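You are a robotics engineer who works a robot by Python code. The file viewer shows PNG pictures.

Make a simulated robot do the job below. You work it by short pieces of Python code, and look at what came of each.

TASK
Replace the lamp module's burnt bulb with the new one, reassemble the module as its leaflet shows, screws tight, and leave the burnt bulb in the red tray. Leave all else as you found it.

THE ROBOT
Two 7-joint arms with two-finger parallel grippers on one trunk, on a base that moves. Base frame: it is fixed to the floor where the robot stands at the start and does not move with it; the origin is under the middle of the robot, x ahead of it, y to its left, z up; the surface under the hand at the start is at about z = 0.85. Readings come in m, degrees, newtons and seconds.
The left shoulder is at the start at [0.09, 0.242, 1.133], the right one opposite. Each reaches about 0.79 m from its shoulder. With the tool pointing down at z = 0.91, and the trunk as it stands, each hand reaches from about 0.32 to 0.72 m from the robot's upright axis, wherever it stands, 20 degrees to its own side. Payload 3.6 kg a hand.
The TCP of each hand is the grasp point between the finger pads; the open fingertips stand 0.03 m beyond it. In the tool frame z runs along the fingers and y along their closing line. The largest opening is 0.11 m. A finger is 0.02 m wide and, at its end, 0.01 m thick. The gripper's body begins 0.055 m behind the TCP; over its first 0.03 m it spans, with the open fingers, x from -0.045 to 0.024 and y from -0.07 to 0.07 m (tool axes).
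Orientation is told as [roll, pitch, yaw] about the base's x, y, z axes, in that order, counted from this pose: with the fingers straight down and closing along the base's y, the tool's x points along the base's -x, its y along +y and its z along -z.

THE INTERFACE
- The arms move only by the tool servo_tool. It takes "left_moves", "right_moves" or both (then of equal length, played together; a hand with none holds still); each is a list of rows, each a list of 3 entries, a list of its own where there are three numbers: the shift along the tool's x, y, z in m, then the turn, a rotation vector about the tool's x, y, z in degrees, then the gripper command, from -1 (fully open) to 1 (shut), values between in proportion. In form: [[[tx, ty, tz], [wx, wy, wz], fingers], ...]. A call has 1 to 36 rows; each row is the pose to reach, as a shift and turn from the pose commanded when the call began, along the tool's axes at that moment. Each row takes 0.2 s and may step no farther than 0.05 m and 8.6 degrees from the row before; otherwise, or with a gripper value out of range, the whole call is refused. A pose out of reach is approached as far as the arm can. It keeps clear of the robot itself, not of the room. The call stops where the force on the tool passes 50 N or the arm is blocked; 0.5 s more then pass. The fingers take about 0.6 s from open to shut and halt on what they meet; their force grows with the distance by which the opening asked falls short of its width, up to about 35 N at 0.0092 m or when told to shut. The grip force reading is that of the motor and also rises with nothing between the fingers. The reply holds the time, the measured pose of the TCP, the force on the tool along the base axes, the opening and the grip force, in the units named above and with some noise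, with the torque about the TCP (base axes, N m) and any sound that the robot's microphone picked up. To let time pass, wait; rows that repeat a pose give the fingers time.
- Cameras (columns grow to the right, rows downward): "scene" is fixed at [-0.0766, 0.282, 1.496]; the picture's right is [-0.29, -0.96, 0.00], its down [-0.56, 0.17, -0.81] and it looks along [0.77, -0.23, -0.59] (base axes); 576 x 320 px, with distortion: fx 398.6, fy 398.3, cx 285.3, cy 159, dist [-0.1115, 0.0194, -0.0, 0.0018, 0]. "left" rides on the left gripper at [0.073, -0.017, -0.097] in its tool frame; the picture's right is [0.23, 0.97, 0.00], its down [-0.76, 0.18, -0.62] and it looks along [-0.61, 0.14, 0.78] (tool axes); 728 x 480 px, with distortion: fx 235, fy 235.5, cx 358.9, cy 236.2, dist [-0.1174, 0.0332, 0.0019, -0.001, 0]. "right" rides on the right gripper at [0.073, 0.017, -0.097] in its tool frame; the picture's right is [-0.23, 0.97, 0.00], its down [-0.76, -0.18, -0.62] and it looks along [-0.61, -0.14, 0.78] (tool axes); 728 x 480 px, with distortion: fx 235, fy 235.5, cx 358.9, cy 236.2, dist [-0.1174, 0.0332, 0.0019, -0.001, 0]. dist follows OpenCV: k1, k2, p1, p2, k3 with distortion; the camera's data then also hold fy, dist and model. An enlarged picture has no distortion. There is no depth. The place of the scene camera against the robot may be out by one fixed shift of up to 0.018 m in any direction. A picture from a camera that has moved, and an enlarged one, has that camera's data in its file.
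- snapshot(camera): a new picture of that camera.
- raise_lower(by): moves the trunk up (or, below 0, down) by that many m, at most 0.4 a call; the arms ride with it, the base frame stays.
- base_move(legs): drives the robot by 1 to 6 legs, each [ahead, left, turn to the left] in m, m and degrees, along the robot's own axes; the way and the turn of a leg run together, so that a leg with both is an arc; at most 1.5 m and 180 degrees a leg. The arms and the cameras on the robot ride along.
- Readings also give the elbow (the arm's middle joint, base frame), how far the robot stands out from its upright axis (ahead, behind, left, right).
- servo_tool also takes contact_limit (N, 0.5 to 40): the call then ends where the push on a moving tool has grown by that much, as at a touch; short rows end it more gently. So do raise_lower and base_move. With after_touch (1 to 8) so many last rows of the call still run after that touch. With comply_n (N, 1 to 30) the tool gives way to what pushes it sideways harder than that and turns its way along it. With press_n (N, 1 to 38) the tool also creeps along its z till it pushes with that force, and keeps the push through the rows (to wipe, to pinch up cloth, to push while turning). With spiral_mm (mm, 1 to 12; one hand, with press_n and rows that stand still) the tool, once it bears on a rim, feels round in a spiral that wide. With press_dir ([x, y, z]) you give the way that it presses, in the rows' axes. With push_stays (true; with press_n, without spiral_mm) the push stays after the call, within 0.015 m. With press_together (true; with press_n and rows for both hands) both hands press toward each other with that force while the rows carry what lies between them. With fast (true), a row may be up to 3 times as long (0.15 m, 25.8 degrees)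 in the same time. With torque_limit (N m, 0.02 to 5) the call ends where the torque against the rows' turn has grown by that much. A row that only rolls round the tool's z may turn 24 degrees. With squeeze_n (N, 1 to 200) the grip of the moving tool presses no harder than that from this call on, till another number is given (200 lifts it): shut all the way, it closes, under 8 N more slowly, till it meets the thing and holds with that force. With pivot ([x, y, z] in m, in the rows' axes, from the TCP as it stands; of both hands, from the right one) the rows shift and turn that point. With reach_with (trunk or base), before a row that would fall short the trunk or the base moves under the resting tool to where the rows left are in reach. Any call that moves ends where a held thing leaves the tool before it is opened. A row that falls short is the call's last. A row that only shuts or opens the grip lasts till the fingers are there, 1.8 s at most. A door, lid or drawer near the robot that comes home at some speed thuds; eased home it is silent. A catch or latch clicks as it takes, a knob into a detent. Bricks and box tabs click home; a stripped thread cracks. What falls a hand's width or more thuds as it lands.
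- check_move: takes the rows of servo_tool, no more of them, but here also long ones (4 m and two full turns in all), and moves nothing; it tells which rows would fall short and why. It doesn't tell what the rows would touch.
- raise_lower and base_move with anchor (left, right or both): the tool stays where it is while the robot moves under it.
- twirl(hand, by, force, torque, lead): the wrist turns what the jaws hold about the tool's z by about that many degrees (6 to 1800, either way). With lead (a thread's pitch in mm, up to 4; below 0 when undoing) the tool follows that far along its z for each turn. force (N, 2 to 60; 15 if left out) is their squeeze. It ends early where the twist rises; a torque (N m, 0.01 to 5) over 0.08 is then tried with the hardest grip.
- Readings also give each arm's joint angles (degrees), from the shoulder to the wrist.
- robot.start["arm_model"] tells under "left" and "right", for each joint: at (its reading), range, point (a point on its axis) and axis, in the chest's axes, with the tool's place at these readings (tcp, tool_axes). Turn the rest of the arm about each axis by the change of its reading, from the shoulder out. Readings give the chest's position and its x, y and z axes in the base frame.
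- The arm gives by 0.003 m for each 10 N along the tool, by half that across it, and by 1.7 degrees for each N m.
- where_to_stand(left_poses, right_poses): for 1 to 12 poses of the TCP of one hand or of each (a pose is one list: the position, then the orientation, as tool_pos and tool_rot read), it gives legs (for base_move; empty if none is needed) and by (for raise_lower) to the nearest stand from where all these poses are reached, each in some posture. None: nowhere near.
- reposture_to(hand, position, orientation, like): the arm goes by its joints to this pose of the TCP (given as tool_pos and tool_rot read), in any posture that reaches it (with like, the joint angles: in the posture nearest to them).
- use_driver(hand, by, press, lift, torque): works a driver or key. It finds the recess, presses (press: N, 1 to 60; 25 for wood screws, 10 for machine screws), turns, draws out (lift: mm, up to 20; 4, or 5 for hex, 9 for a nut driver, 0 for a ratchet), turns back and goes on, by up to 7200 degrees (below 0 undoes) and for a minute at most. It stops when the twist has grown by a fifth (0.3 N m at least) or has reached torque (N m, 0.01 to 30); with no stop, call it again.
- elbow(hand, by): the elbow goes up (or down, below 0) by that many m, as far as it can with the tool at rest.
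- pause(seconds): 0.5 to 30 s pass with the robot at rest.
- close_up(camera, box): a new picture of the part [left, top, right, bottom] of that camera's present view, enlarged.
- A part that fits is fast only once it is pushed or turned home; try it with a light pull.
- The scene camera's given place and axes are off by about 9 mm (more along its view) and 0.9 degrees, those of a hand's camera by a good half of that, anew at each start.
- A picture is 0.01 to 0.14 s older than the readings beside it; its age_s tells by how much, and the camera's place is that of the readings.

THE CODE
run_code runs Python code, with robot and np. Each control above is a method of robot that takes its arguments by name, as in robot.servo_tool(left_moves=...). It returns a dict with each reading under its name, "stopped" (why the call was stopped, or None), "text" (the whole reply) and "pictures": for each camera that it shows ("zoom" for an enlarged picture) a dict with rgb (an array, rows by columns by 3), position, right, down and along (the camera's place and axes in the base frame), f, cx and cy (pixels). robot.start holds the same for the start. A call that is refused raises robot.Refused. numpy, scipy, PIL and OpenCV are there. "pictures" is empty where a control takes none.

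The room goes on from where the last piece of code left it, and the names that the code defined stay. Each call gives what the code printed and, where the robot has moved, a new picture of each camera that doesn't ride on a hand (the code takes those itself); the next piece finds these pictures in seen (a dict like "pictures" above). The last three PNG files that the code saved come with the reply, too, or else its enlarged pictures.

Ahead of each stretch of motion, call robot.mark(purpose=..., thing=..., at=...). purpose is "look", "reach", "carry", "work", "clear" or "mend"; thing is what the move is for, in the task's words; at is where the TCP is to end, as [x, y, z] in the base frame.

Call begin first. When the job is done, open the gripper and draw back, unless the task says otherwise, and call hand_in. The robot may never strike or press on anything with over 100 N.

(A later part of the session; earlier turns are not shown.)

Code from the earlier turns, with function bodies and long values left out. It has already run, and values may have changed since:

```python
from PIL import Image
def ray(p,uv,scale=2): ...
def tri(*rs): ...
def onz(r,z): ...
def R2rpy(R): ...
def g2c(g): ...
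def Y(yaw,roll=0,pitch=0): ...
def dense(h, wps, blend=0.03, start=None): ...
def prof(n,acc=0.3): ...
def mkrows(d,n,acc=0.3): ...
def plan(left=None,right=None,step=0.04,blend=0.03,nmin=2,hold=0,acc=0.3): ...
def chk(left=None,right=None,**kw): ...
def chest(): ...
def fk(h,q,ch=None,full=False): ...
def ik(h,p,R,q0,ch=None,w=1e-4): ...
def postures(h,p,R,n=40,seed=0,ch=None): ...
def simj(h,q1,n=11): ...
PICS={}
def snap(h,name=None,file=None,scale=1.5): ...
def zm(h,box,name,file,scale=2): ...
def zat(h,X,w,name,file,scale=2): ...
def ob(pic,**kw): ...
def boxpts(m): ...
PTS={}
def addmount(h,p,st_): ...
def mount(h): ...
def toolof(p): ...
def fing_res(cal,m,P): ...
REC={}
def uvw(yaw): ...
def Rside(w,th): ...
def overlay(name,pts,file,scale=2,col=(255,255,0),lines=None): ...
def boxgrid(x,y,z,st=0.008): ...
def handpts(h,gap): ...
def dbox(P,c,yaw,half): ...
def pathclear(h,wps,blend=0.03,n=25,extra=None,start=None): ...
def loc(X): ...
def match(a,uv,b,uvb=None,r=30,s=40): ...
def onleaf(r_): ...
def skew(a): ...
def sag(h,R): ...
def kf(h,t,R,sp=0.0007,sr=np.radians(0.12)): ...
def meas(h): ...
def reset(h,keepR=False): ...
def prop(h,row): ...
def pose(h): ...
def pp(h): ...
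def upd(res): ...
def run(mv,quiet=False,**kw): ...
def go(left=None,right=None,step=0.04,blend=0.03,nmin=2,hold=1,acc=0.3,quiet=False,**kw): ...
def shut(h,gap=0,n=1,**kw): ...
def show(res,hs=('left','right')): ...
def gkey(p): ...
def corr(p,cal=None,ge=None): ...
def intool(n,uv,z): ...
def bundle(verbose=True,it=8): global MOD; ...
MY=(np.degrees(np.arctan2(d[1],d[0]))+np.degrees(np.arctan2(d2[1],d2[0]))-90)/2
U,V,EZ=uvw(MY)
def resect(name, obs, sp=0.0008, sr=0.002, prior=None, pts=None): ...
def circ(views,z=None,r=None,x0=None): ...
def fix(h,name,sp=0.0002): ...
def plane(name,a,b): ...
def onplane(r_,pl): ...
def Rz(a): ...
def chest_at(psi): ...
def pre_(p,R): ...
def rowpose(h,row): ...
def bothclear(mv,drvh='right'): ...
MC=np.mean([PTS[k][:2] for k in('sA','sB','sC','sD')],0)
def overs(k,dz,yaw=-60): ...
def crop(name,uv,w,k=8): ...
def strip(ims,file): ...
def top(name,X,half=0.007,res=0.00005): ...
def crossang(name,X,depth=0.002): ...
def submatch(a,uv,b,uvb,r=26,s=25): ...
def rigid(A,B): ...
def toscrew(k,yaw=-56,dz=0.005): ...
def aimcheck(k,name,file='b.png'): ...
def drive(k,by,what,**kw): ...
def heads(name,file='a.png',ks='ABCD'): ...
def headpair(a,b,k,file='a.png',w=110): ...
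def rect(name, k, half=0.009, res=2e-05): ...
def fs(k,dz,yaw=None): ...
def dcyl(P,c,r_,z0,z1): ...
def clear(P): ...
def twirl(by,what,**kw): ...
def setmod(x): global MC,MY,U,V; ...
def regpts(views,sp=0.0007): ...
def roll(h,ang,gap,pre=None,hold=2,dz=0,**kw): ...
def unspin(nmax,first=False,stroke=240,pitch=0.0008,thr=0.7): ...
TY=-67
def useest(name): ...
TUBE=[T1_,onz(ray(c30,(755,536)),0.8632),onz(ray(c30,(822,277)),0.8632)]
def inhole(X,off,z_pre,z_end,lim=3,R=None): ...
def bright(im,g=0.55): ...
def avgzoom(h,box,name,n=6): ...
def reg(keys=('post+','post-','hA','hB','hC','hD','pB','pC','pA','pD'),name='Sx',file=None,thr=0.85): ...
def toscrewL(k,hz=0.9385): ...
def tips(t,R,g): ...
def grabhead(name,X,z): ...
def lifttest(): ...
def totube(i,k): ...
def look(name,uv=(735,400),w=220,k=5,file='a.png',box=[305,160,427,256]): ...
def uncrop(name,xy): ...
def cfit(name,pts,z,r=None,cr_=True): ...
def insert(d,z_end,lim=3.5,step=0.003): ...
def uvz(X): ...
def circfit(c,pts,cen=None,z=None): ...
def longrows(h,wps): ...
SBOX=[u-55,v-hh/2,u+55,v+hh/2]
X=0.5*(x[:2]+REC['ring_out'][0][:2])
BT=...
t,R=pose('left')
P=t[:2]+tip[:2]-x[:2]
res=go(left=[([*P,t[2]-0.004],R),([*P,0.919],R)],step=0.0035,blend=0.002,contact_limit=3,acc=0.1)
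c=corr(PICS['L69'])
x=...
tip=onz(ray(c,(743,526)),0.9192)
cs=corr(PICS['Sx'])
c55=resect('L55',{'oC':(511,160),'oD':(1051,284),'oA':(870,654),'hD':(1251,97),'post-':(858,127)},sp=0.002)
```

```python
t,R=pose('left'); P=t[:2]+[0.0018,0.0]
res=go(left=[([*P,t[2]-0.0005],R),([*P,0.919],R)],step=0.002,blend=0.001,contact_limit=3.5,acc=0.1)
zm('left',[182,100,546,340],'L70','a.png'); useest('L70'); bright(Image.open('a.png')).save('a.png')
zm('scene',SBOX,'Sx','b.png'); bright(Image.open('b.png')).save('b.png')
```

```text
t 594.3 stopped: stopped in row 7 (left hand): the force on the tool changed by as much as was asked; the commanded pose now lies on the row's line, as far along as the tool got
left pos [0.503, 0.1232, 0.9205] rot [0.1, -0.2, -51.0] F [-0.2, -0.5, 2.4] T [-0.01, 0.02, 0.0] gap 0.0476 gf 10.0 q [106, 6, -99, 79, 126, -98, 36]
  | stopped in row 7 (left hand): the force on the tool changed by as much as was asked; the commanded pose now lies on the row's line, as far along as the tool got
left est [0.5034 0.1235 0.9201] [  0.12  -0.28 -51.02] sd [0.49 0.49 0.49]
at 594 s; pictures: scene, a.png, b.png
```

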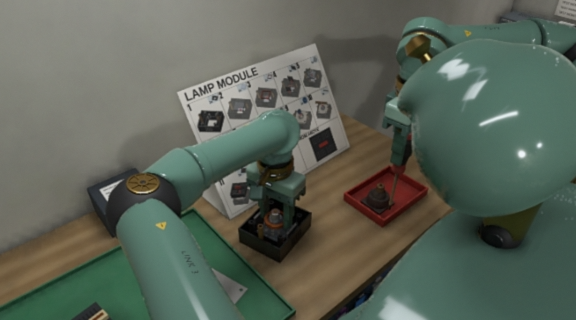

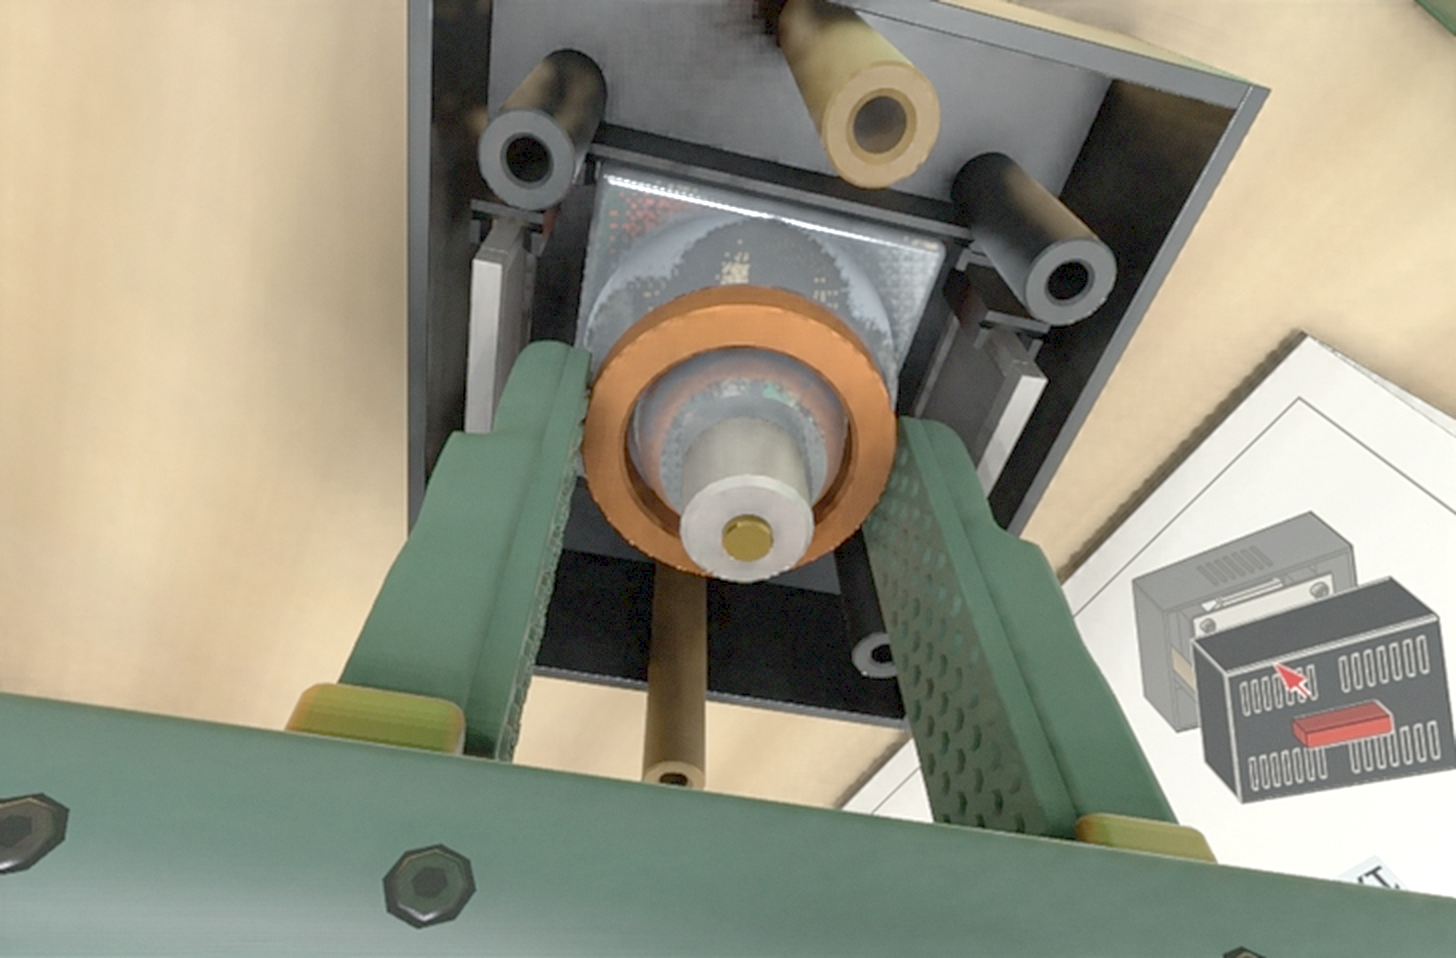

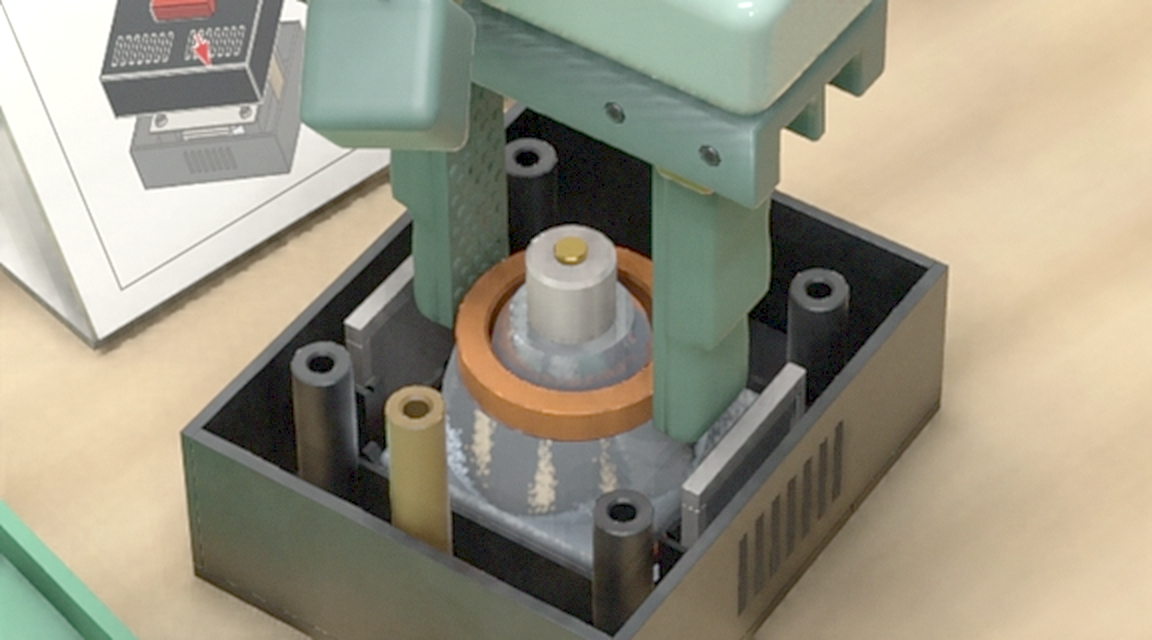

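```python
robot.mark(purpose='clear',thing='orange ring on the bulb',at=pose('left')[0].tolist())
shut('left',0.053,quiet=True)
t,R=pose('left'); P,R1=REC['plate_out']
robot.mark(purpose='reach',thing='metal plate, by its collar',at=[*P[:2],0.8857])
go(left=[([*t[:2],0.975],R),([*P[:2],0.965],R1),([*P[:2],0.899],R1)],step=0.035,blend=0.022,acc=0.25)
zm('left',[182,100,546,340],'L71','a.png'); useest('L71')
reg(keys=('post+','post-','hA','hB','hC','hD'),file='b.png'); bright(Image.open('b.png')).save('b.png'); PICS['Sring']=PICS['Sx']
```

```text
t 598.5 stopped: None
left pos [0.3855, 0.2792, 0.8991] rot [0.1, -0.1, -49.6] F [1.1, -0.8, -0.2] T [0.01, 0.01, -0.02] gap 0.0534 gf 0.1 q [105, 41, -102, 116, 117, -96, 38]
  innov mm [ 0.6 -0.5  0.1] [-0.1  1.2 -0.8] deg [ 0.01 -0.07 -0.01]
left est [0.3852 0.2799 0.8988] [  0.08  -0.11 -49.57] sd [0.4  0.4  0.41]
module shift mm [0.28 1.97] turn 6.03 ['post+', 'hB', 'hC', 'hD'] res 0.12
at 599 s; pictures: scene, a.png, b.png
```

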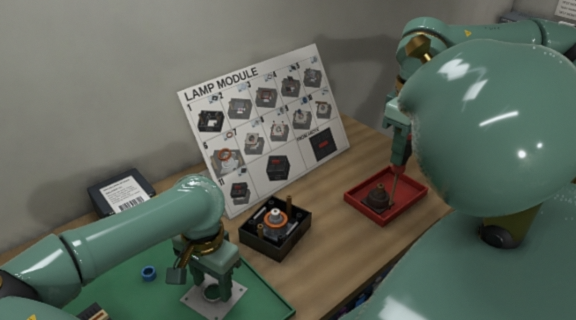

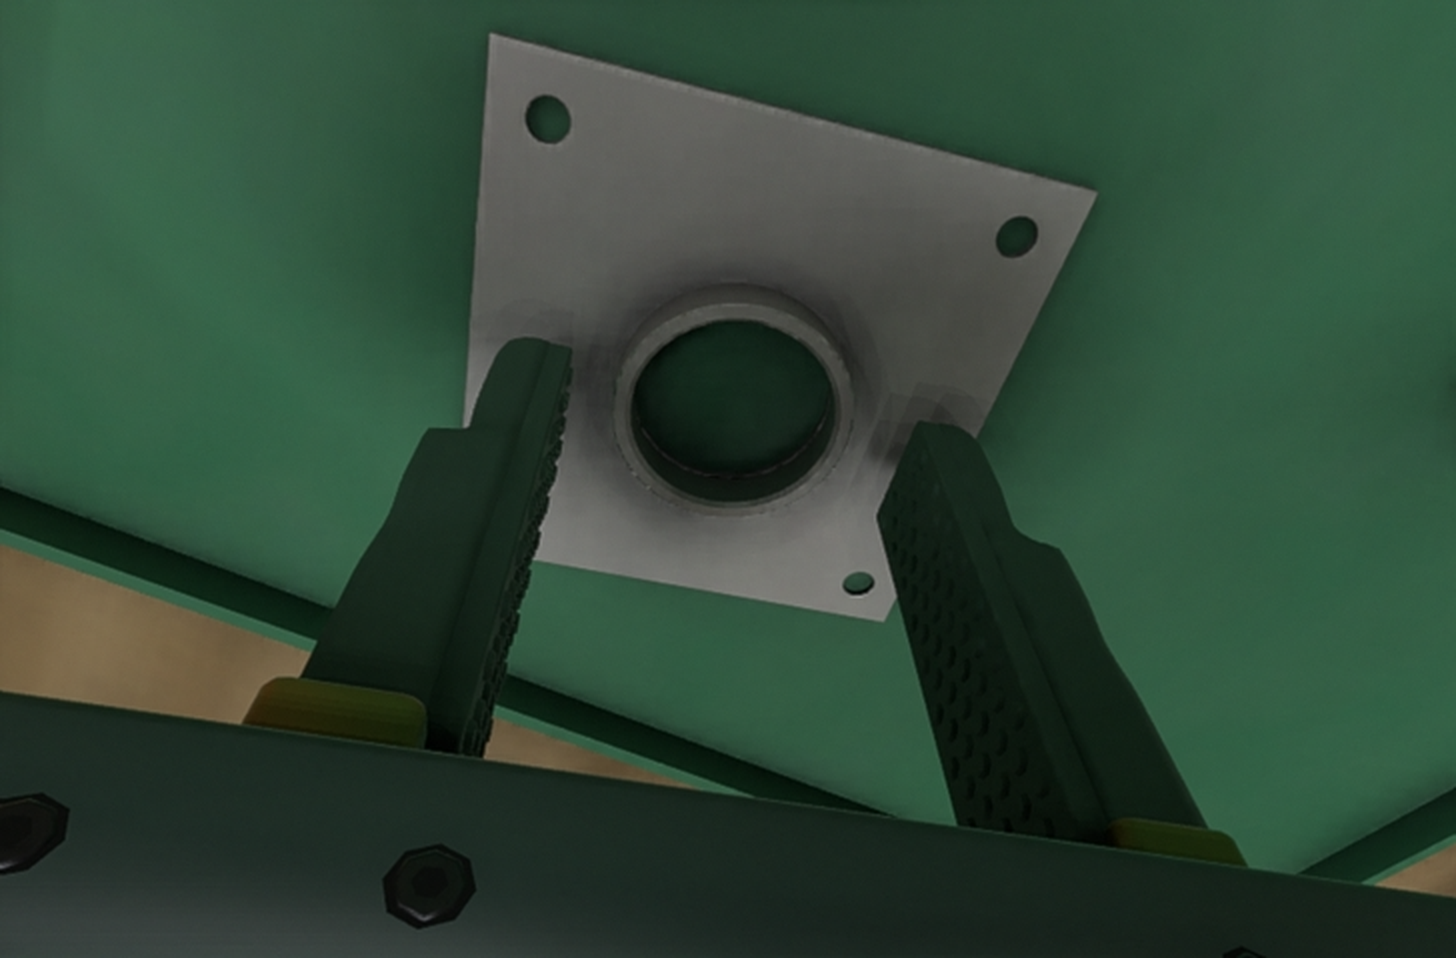

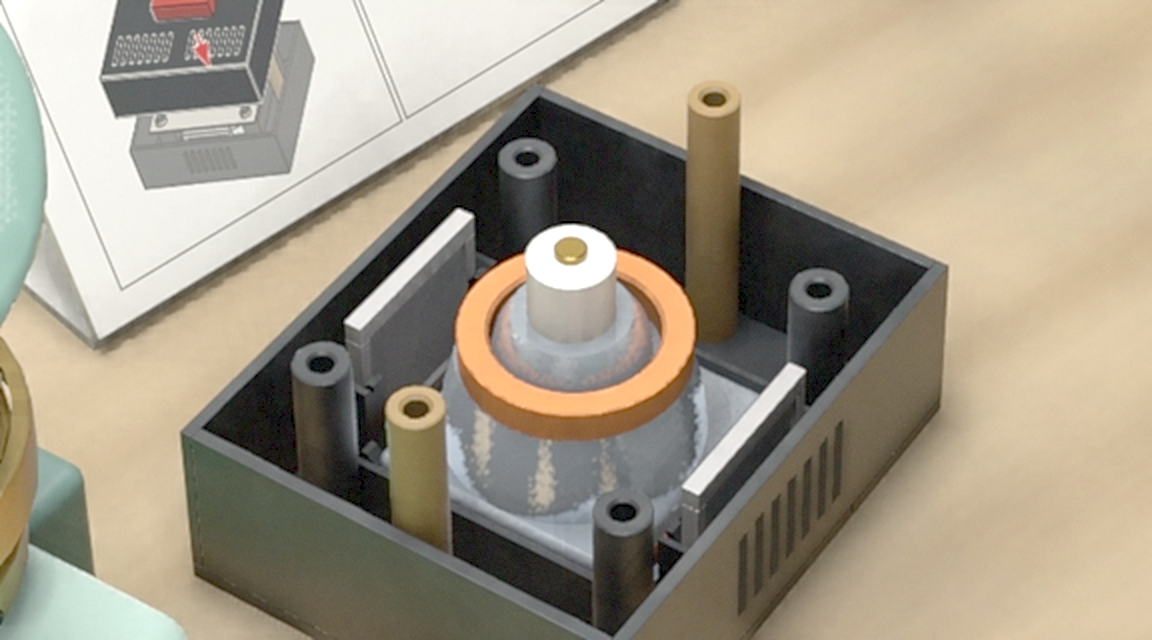

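```python
c=corr(PICS['L71']); H=np.array([onz(ray(c,uv),0.854)[:2] for uv in [(858,583),(548,119),(1017,237)]]); X=0.5*(H[0]+H[1]); print(X,np.linalg.norm(H[0]-H[1]),np.degrees(np.arctan2(*(H[0]-H[2])[::-1])),np.degrees(np.arctan2(*(H[2]-H[1])[::-1]))-90)
X=0.5*(X+P[:2]); R=Y(-49.6)
go(left=[([*X,0.886],R,0.048)],step=0.006,hold=0,quiet=True,nmin=3)
res=shut('left',0.02,squeeze_n=20)
zm('left',[182,100,546,340],'L72','b.png'); useest('L72')
if 0.037<res['left_finger_gap']<0.041:
    robot.mark(purpose='carry',thing='metal plate, onto the standoffs',at=[*MC,0.931])
    go(left=[([*X,0.975],R),([*MC,0.985],Y(MY)),([*MC,0.960],Y(MY))],step=0.032,blend=0.015,acc=0.3,hold=2)
    zm('left',[182,100,546,340],'L73','a.png'); useest('L73'); overlay('L73',[PTS[k] for k in ['oA','oB','oC','oD','hA','hB','hC','hD','post+','post-']],'a.png'); bright(Image.open('a.png')).save('a.png')
    zm('scene',SBOX,'Sx','b.png')
```

```text
[0.385  0.2797] 0.10254776178044192 -50.08243042058878 -50.00343186585936
t 601.4 stopped: None
left pos [0.3858, 0.2795, 0.8858] rot [0.0, 0.0, -49.6] F [0.15, -0.16, 0.55] T [-0.01, -0.09, 0.0] gap 0.0391 gf 17.1 q [104, 41, -102, 116, 115, -95, 38]
left est [0.3852 0.2797 0.8861] [ -0.01  -0.04 -49.58] sd [0.32 0.32 0.32]
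t 604.8 stopped: None
left pos [0.5034, 0.126, 0.9595] rot [-0.1, 0.3, -51.2] F [0.24, 0.43, -0.44] T [0.03, 0.03, -0.05] gap 0.0389 gf 20.9 q [110, 6, -99, 79, 132, -102, 36]
  innov mm [-0.6 -0.4 -0.5] [-0.3 -0.4 -0.7] deg [ 0.17  0.27 -0.35]
left est [0.5036 0.1261 0.9595] [ -0.11   0.21 -51.02] sd [0.37 0.37 0.38]
at 605 s; pictures: scene, a.png, b.png
```

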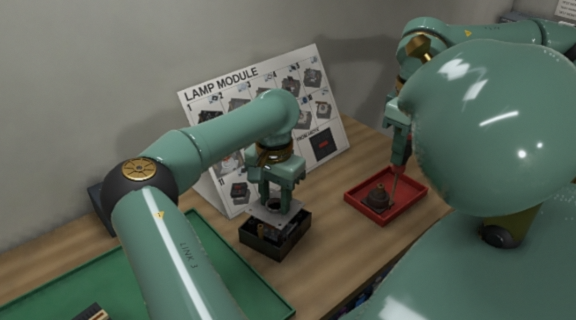

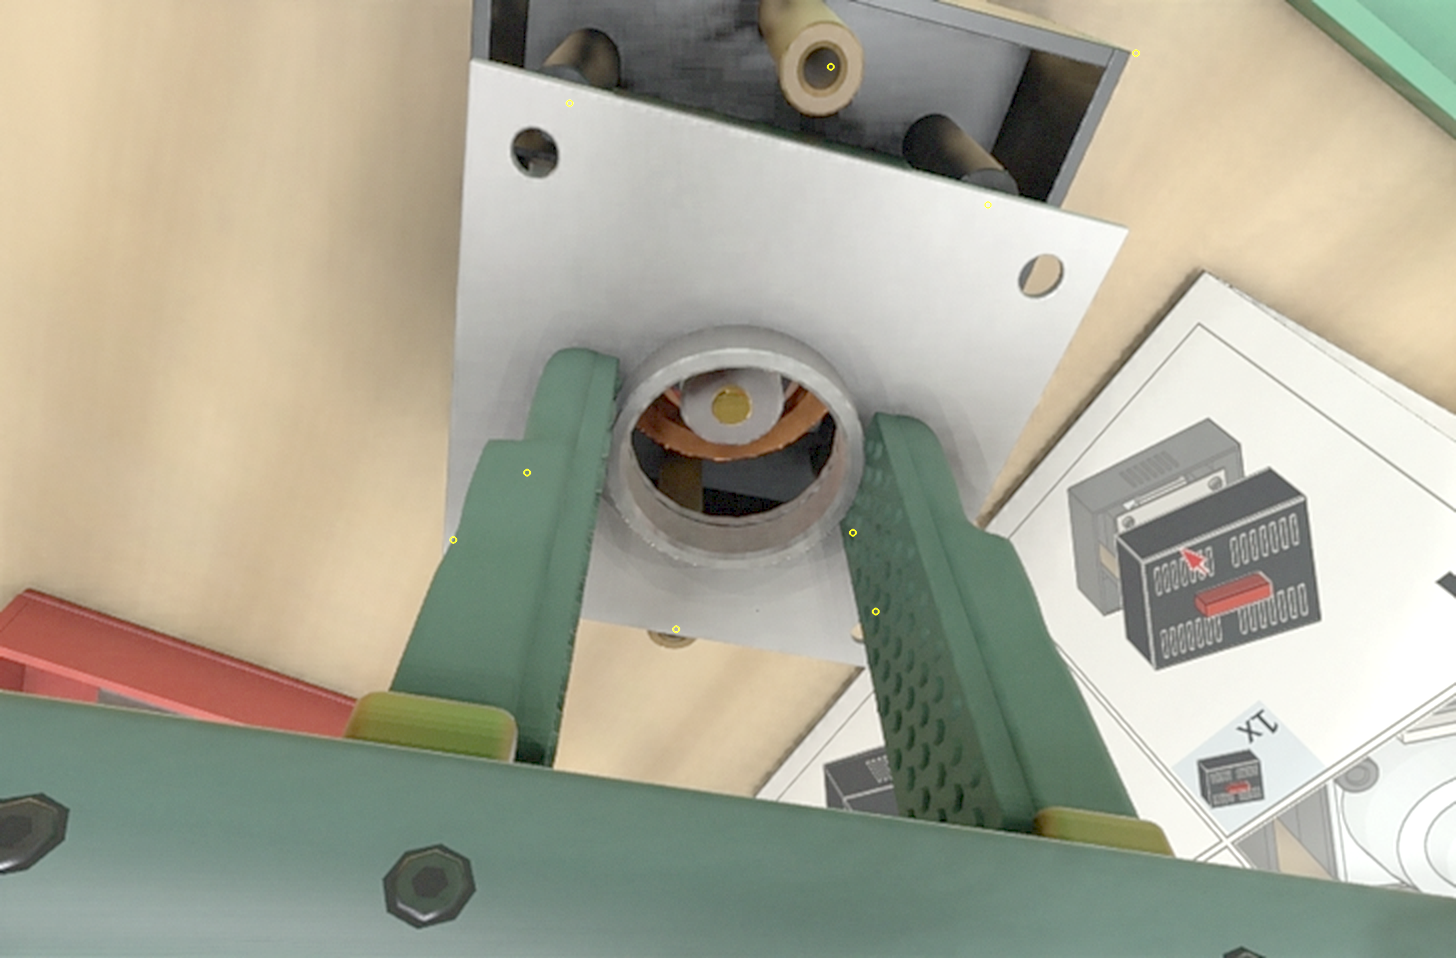

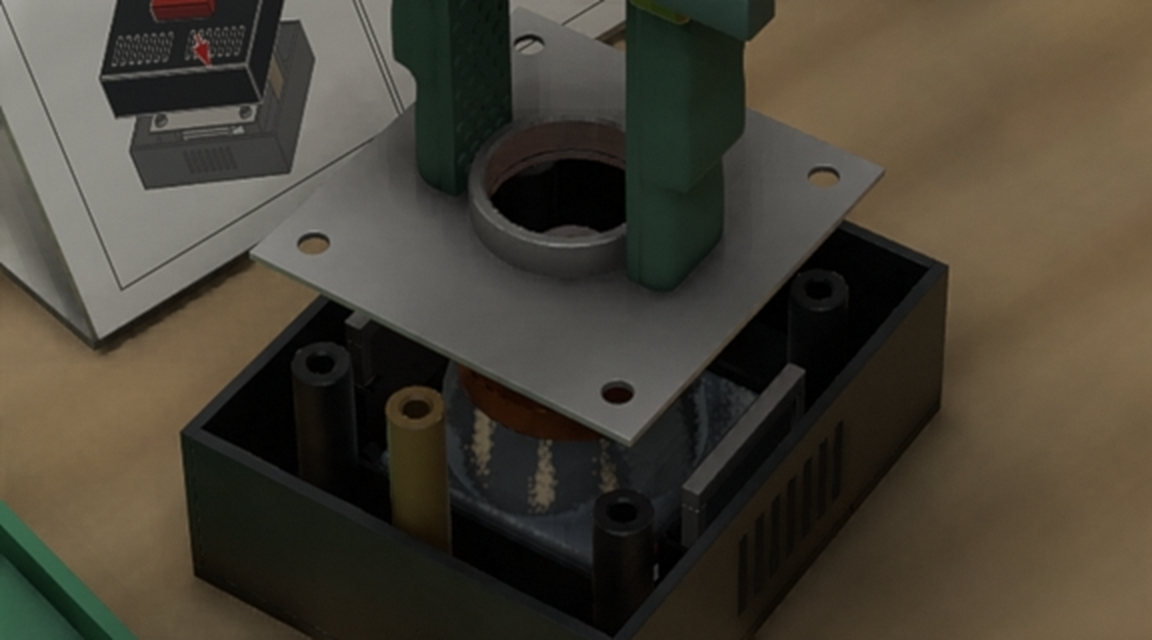

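```python
PTS['nt']=np.array([0.5033,0.1268,0.9192])
regpts({'L73':{'post-':(822,67),'hD':(1131,52),'nt':(732,406),'LF':(1199,324)},'Sx':{'oB':(818,289),'oC':(623,511),'oD':(321,363),'post-':(415,409),'hB':(948,265),'hD':(182,434)}},sp=0.001)
c=corr(PICS['L73']); cs=corr(PICS['Sx'])
print(tri(ray(c,(535,152)),ray(cs,(618,391))),tri(ray(c,(1041,275)),ray(cs,(313,242))))
zp=c['tt'][2]-0.032
for z in (zp,):
    H=np.array([onz(ray(cs,uv),z)[:2] for uv in [(529,43),(823,175),(618,391),(313,242)]]); Hm=np.array([PTS['o'+k][:2] for k in 'ABCD'])
    Rm,t_,th=rigid(Hm-MC,H-MC); print(z,t_*1000,np.degrees(th),np.linalg.norm(H[0]-H[2]),np.linalg.norm(H[1]-H[3]),np.linalg.norm(Hm[0]-Hm[2]))
    H=np.array([onz(ray(c,uv),z)[:2] for uv in [(535,152),(1041,275)]]); print((H-Hm[2:])*1000)
```

```text
module shift [-0.02  2.  ] turn 6.45 max res 1.0
left est [0.5037 0.1267 0.9593] [ -0.12   0.21 -51.02] sd [0.19 0.19 0.19]
(array([0.4532, 0.1321, 0.9299]), [np.float64(0.1), np.float64(0.1)]) (array([0.5087, 0.1769, 0.9302]), [np.float64(0.2), np.float64(0.2)])
0.9272585552685134 [ 2.5625 -0.7976] -0.9684094073376521 0.10150928996674935 0.10213676821272914 0.10149971856255566
[[0.2221 0.2187]
 [1.7206 0.0243]]
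at 605 s; pictures: none, as the robot has not moved
```

```python
t,R=pose('left'); P=t[:2]-0.0011*U[:2]-0.0009*V[:2]; R=Y(R2rpy(R)[2]+0.9)
res=go(left=[([*P,t[2]-0.003],R),([*P,0.9345],R)],step=0.004,blend=0.002,contact_limit=3,acc=0.1,hold=2)
zm('left',[182,100,546,340],'L74','a.png'); useest('L74'); overlay('L74',[PTS[k] for k in ['oA','oB','oC','oD','hA','hB','hC','hD','post+','post-']],'a.png'); bright(Image.open('a.png')).save('a.png')
zm('scene',SBOX,'Sx','b.png'); bright(Image.open('b.png')).save('b.png')
```

```text
t 607.0 stopped: None
left pos [0.5032, 0.1274, 0.9347] rot [-0.1, 0.1, -50.2] F [0.38, -0.04, -0.62] T [0.01, -0.02, 0.02] gap 0.0389 gf 20.7 q [108, 6, -100, 79, 128, -99, 36]
  innov mm [0.9 0.4 0.2] [-0.6  0.2  0.9] deg [ 0.01  0.14 -0.08]
left est [0.5023 0.127  0.9346] [ -0.03   0.04 -50.14] sd [0.21 0.21 0.21]
at 607 s; pictures: scene, a.png, b.png
```

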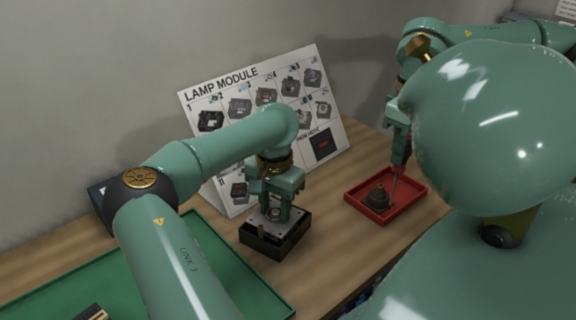

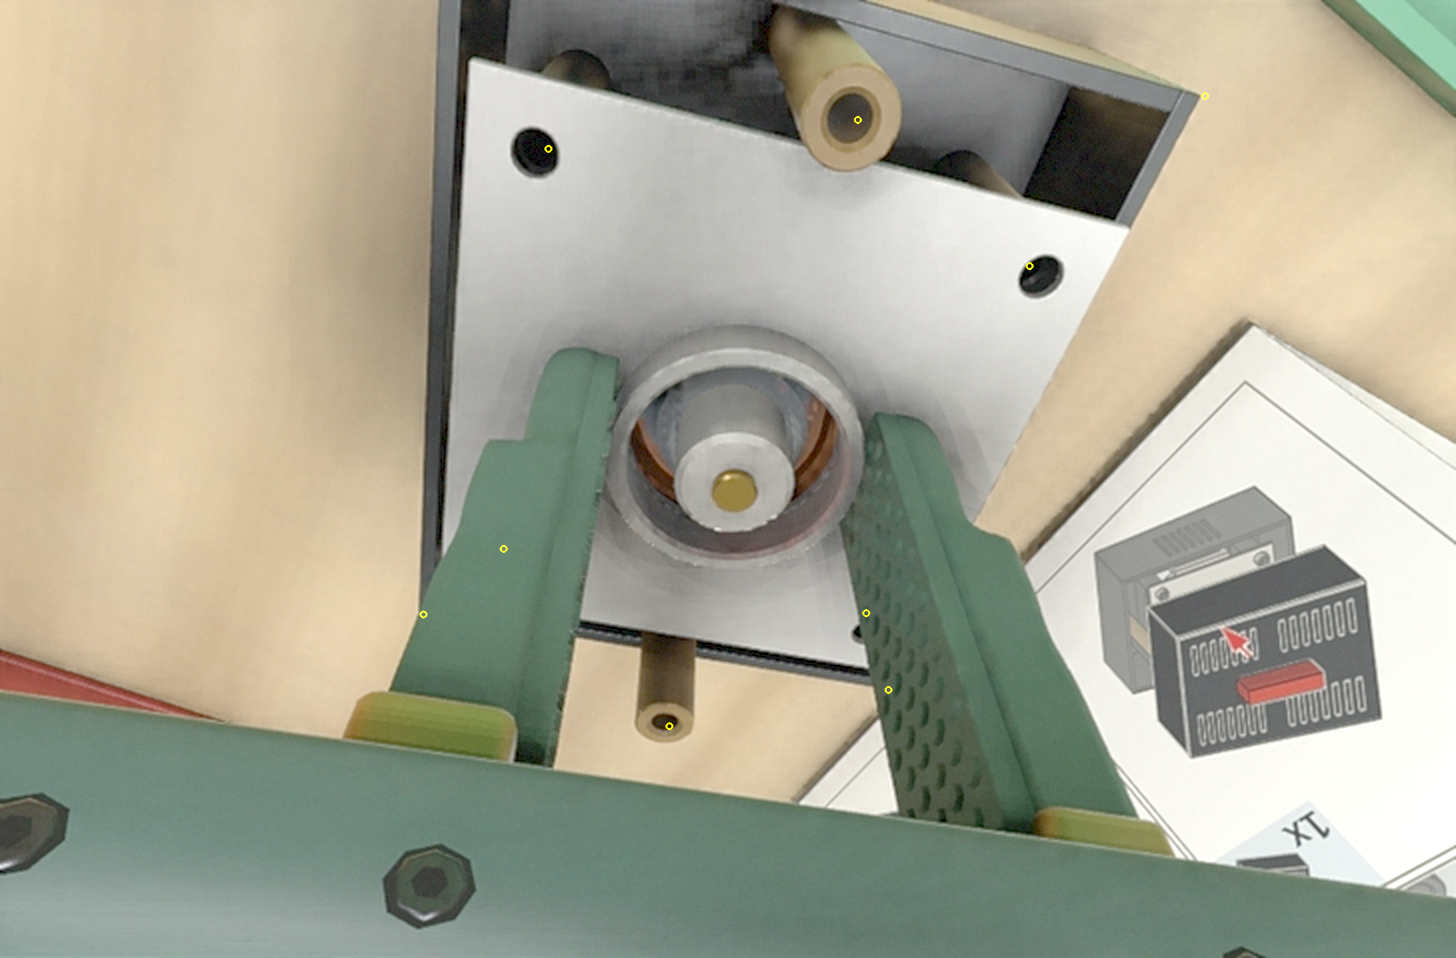

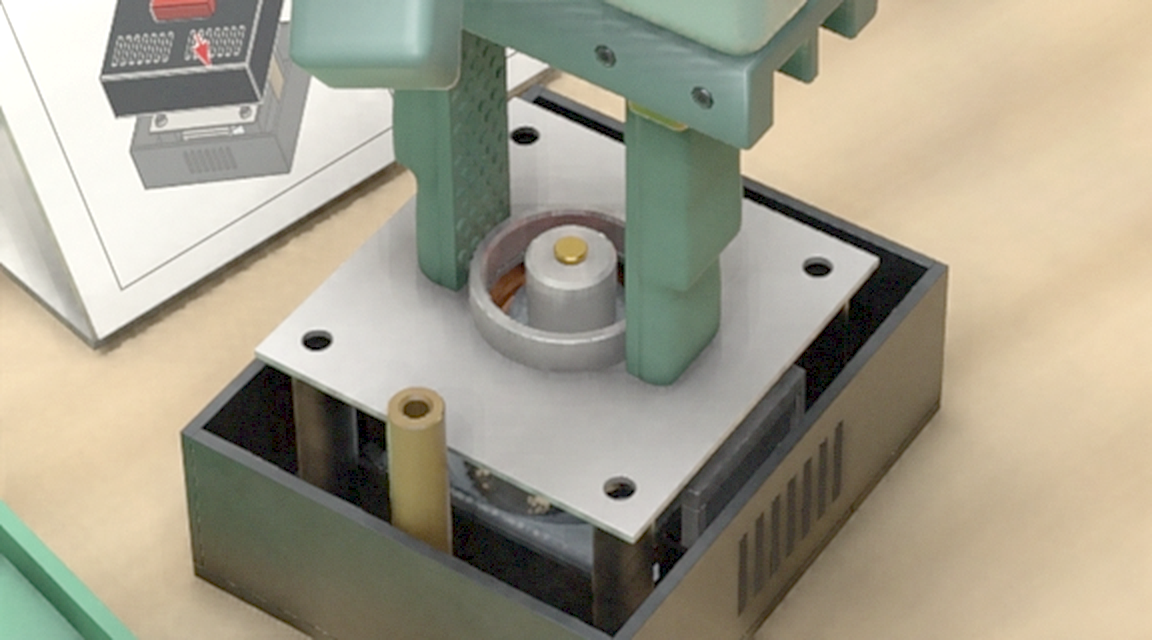

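```python
regpts({'L74':{'post-':(850,117),'post+':(666,722),'hD':(1203,94),'nt':(735,491),'LF':(1246,382)},'Sring':{'oA':(528,158),'oB':(818,289),'oC':(623,511),'oD':(321,363),'post-':(415,409),'post+':(714,98),'hB':(948,265),'hD':(182,434)}},sp=0.001)
c=corr(PICS['L74']); cs=corr(PICS['Sx'])
print(tri(ray(c,(535,152)),ray(cs,(619,488))),tri(ray(c,(1041,275)),ray(cs,(317,340))))
Hm=np.array([PTS['o'+k][:2] for k in 'ABCD'])
Ho=np.array([onz(ray(cs,uv),0.8975)[:2] for uv in [(528,158),(818,289),(623,511),(321,363)]])
for z in (c['tt'][2]-0.032,0.9035):
    H=np.array([onz(ray(cs,uv),z)[:2] for uv in [(525,135),(817,267),(619,488),(317,340)]]); 
    Rm,t_,th=rigid(Ho-MC,H-MC); print(z,t_*1000,np.degrees(th))
    H=np.array([onz(ray(c,uv),z)[:2] for uv in [(535,152),(1041,275)]]); print(((H-Hm[2:])*1000).round(2).tolist())
print(((Ho-Hm)*1000).round(2).tolist())
```

```text
module shift [-0.01  1.98] turn 6.43 max res 1.4
left est [0.5028 0.1273 0.9349] [ -0.04   0.03 -50.14] sd [0.19 0.19 0.19]
(array([0.4525, 0.132 , 0.9047]), [np.float64(0.1), np.float64(0.1)]) (array([0.5078, 0.1776, 0.9048]), [np.float64(0.2), np.float64(0.2)])
0.9029260344792773 [1.0539 0.2589] -0.14471400304016638
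[[-0.54, 0.05], [0.2, 0.67]]
0.9035 [0.4874 0.4179] -0.1447140030401441
[[-0.58, 0.21], [-0.11, 0.62]]
[[0.21, -0.4], [0.34, -0.05], [-0.1, -0.11], [0.2, 0.11]]
at 607 s; pictures: none, as the robot has not moved
```

```python
t,R=pose('left'); P=t[:2]+[0.0001,-0.00045]; R=Y(R2rpy(R)[2]+0.1)
res=go(left=[([*P,0.9288],R)],step=0.0015,contact_limit=3,acc=0.1,hold=1)
zm('scene',SBOX,'Sx','b.png'); bright(Image.open('b.png')).save('b.png')
avgzoom('left',[290,120,340,153],'L75',4); avgzoom('left',[415,150,465,183],'L76',4)
strip([bright(crop('L75',(728,480),900,0.7)),bright(crop('L76',(728,480),900,0.7))],'a.png')
```

```text
t 608.7 stopped: stopped in row 6 (left hand): the force on the tool changed by as much as was asked; the commanded pose now lies on the row's line, as far along as the tool got
left pos [0.5032, 0.1262, 0.9308] rot [-0.1, 0.1, -50.2] F [0.6, 0.5, -0.8] T [-0.01, 0.0, -0.04] gap 0.0389 gf 20.4 q [107, 6, -100, 79, 128, -99, 36]
  | stopped in row 6 (left hand): the force on the tool changed by as much as was asked; the commanded pose now lies on the row's line, as far along as the tool got
left est [0.502  0.1263 0.9304] [ -0.1    0.1  -50.18] sd [0.49 0.49 0.49]
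Traceback (most recent call last):
  File "code146", line 5, in <module>
    strip([bright(crop('L75',(728,480),900,0.7)),bright(crop('L76',(728,480),900,0.7))],'a.png')
                  ~~~~^^^^^^^^^^^^^^^^^^^^^^^^^
  File "code63", line 4, in crop
    return im.transform((w*k,w*k),Image.EXTENT,(u-w/2,v-w/2,u+w/2,v+w/2),Image.BICUBIC)
           ~~~~~~~~~~~~^^^^^^^^^^^^^^^^^^^^^^^^^^^^^^^^^^^^^^^^^^^^^^^^^^^^^^^^^^^^^^^^
TypeError: 'float' object cannot be interpreted as an integer
at 609 s; pictures: scene, b.png
```

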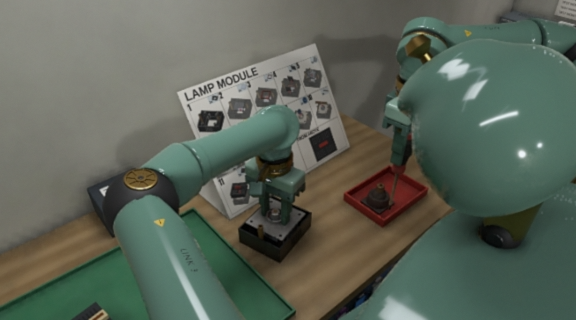

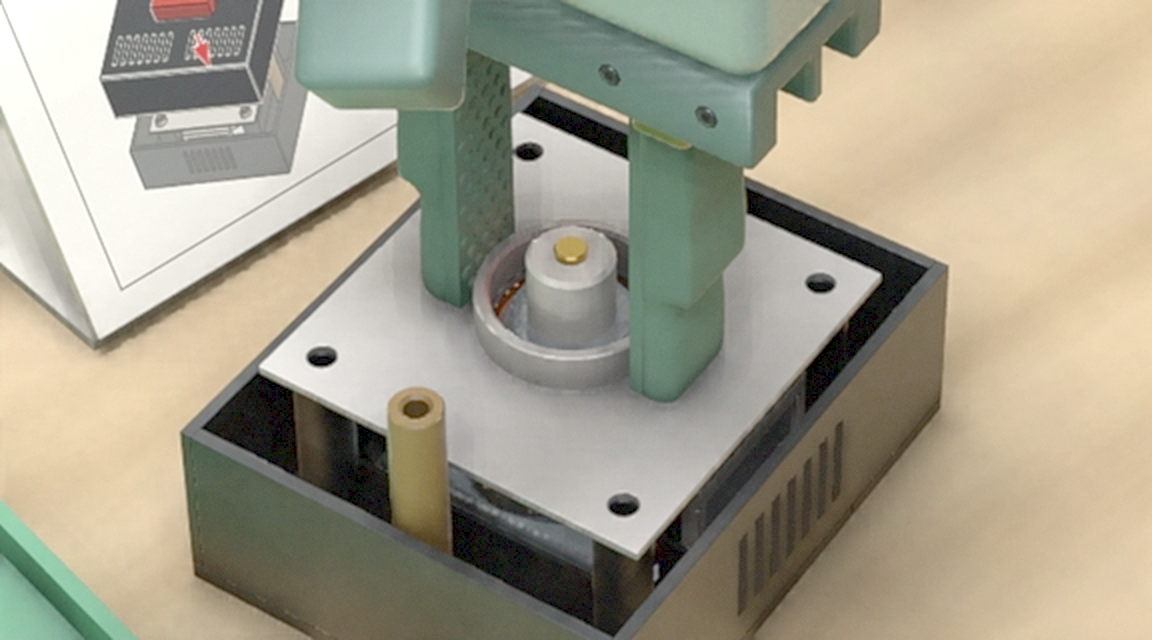

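```python
cs=corr(PICS['Sx'])
H=np.array([onz(ray(cs,uv),0.8992)[:2] for uv in [(528,151),(820,283),(623,504),(321,356)]]); print(((H-Ho)*1000).round(2).tolist())
def gam(im,g=0.45): a=np.asarray(im.convert('RGB')).astype(float)/255; return Image.fromarray((255*a**g).astype(np.uint8))
strip([gam(crop('L75',(728,480),700,1)),gam(crop('L76',(728,480),700,1))],'a.png')
```

```text
[[0.29, -0.11], [-0.13, -0.34], [0.2, -0.07], [0.22, -0.13]]
at 609 s; pictures: a.png
```

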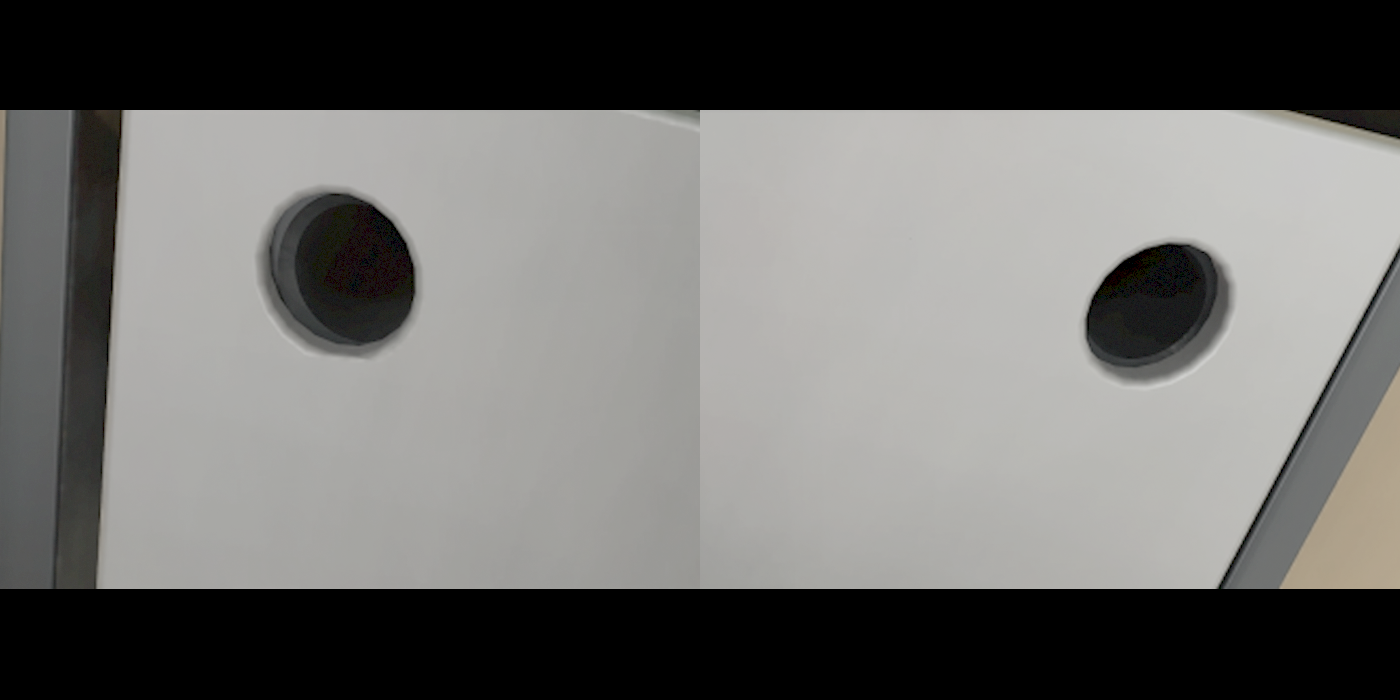

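```python
robot.mark(purpose='clear',thing='metal plate on the standoffs',at=pose('left')[0].tolist())
shut('left',0.05,quiet=True)
print([np.round(REC['tube%d'%i][0],4) for i in range(4)],TUBE)
def fetch(i,k):
    t,R=pose('left'); X=TUBE[i]
    robot.mark(purpose='reach',thing='screw %s in its holder tube'%k,at=[*X[:2],0.8938])
    y0=R2rpy(R)[2]; y0=y0-360 if y0>100 else y0
    go(left=[([*t[:2],0.975],R),([*(0.5*(X[:2]+t[:2])+[0,-0.0]),0.985],Y(0.5*(y0+TY)),0.016),([*(X[:2]+[0,-0.005]),0.962],Y(TY),0.016),([*X[:2],0.903],Y(TY),0.016)],step=0.043,blend=0.025,acc=0.22)
    look('Lf',file='a.png',k=4)
fetch(0,'C')
reg(file='b.png'); PICS['Splate']=PICS['Sx']
```

```text
[array([0.2031, 0.4716, 0.893 ]), array([0.1889, 0.5037, 0.8938]), array([0.1746, 0.5371, 0.8948]), array([0.1598, 0.5696, 0.8936])] [array([0.2037, 0.4695, 0.8632]), array([0.1889, 0.5026, 0.8632]), array([0.1744, 0.5358, 0.8632]), array([0.1598, 0.569 , 0.8632])]
t 613.1 stopped: None
left pos [0.2043, 0.4691, 0.9021] rot [0.2, 0.0, -67.1] F [0.3, 0.0, -0.1] T [-0.03, 0.01, 0.01] gap 0.0159 gf 0.0 q [108, 96, -104, 135, 116, -102, -12]
  innov mm [ 0.6 -0.4 -0.9] [0.4 0.  0.4] deg [ 0.08 -0.18 -0.1 ]
left est [0.2042 0.4694 0.9025] [  0.11  -0.04 -67.04] sd [0.42 0.41 0.43]
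module shift mm [0.22 1.96] turn 6.04 ['post+', 'post-', 'hB', 'hC', 'hD', 'pC', 'pD'] res 0.29
at 613 s; pictures: scene, a.png, b.png
```

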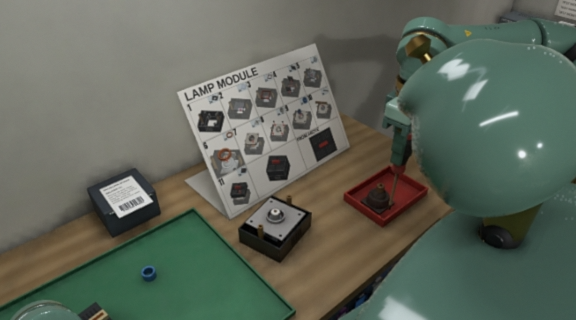

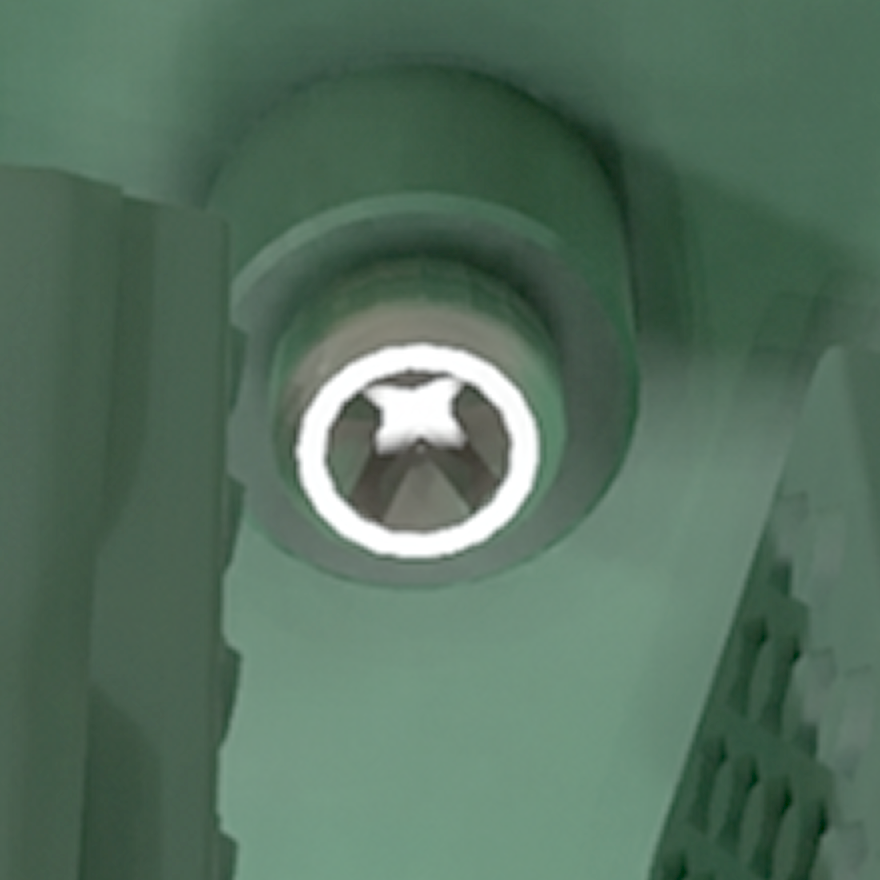

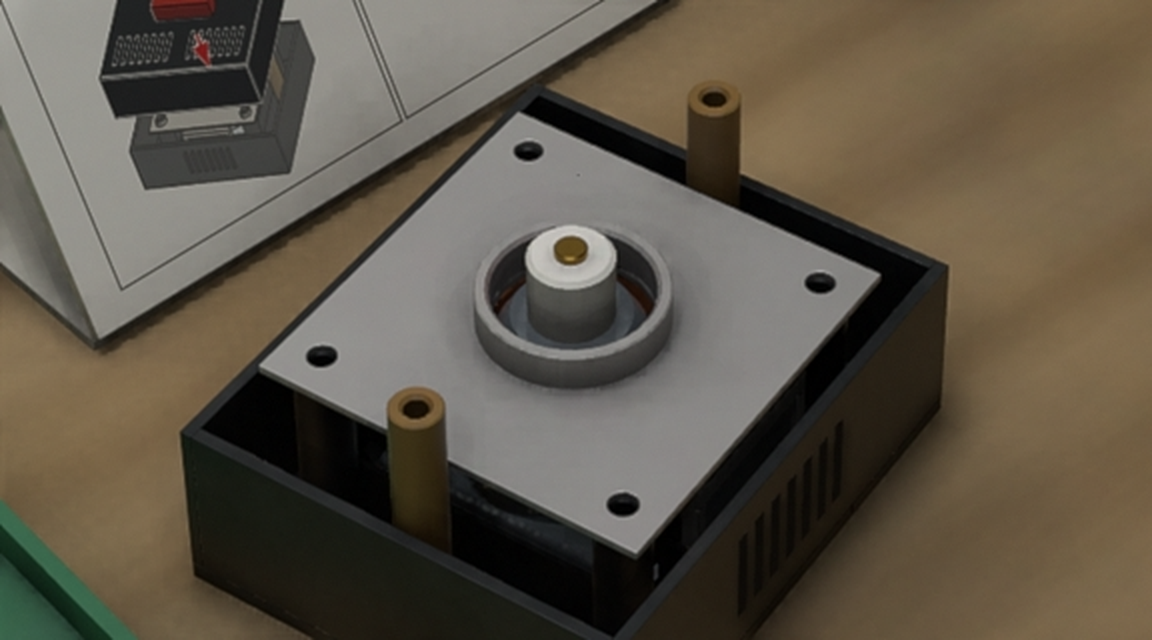

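```python
avgzoom('scene',[235,100,341,159],'Slf',4); Image.fromarray(PICS['Slf']['rgb'].astype(np.uint8)).resize((1440,800),Image.LANCZOS).save('b.png')
import cv2
def headring(name,z,file='a.png'):
    uv,w,k=PICS[name]['crop']; im=np.asarray(crop(name,uv,w,k).convert('RGB')).astype(float); g=im.min(2)
    m=(g>0.8*np.percentile(g,99.7)).astype(np.uint8); cs_,_=cv2.findContours(m,cv2.RETR_EXTERNAL,cv2.CHAIN_APPROX_NONE); ct=max(cs_,key=lambda c:cv2.contourArea(cv2.convexHull(c)))
    hull=cv2.convexHull(ct)[:,0,:]+0.5
    return cfit(name,hull.tolist(),z)
t,R=pose('left'); d=headring('Lf',t[2]-0.8673)
cfit('Lf',[(236,292),(300,222),(400,191),(500,203),(580,260),(630,340),(638,400),(610,490),(540,555),(420,589),(310,570),(245,515)],t[2]-0.8632)
```

```text
c [ 0.66 -1.03] r 3.62 res 0.03
c [ 0.34 -0.89] r 6.96 res 0.22
at 613 s; pictures: b.png
```

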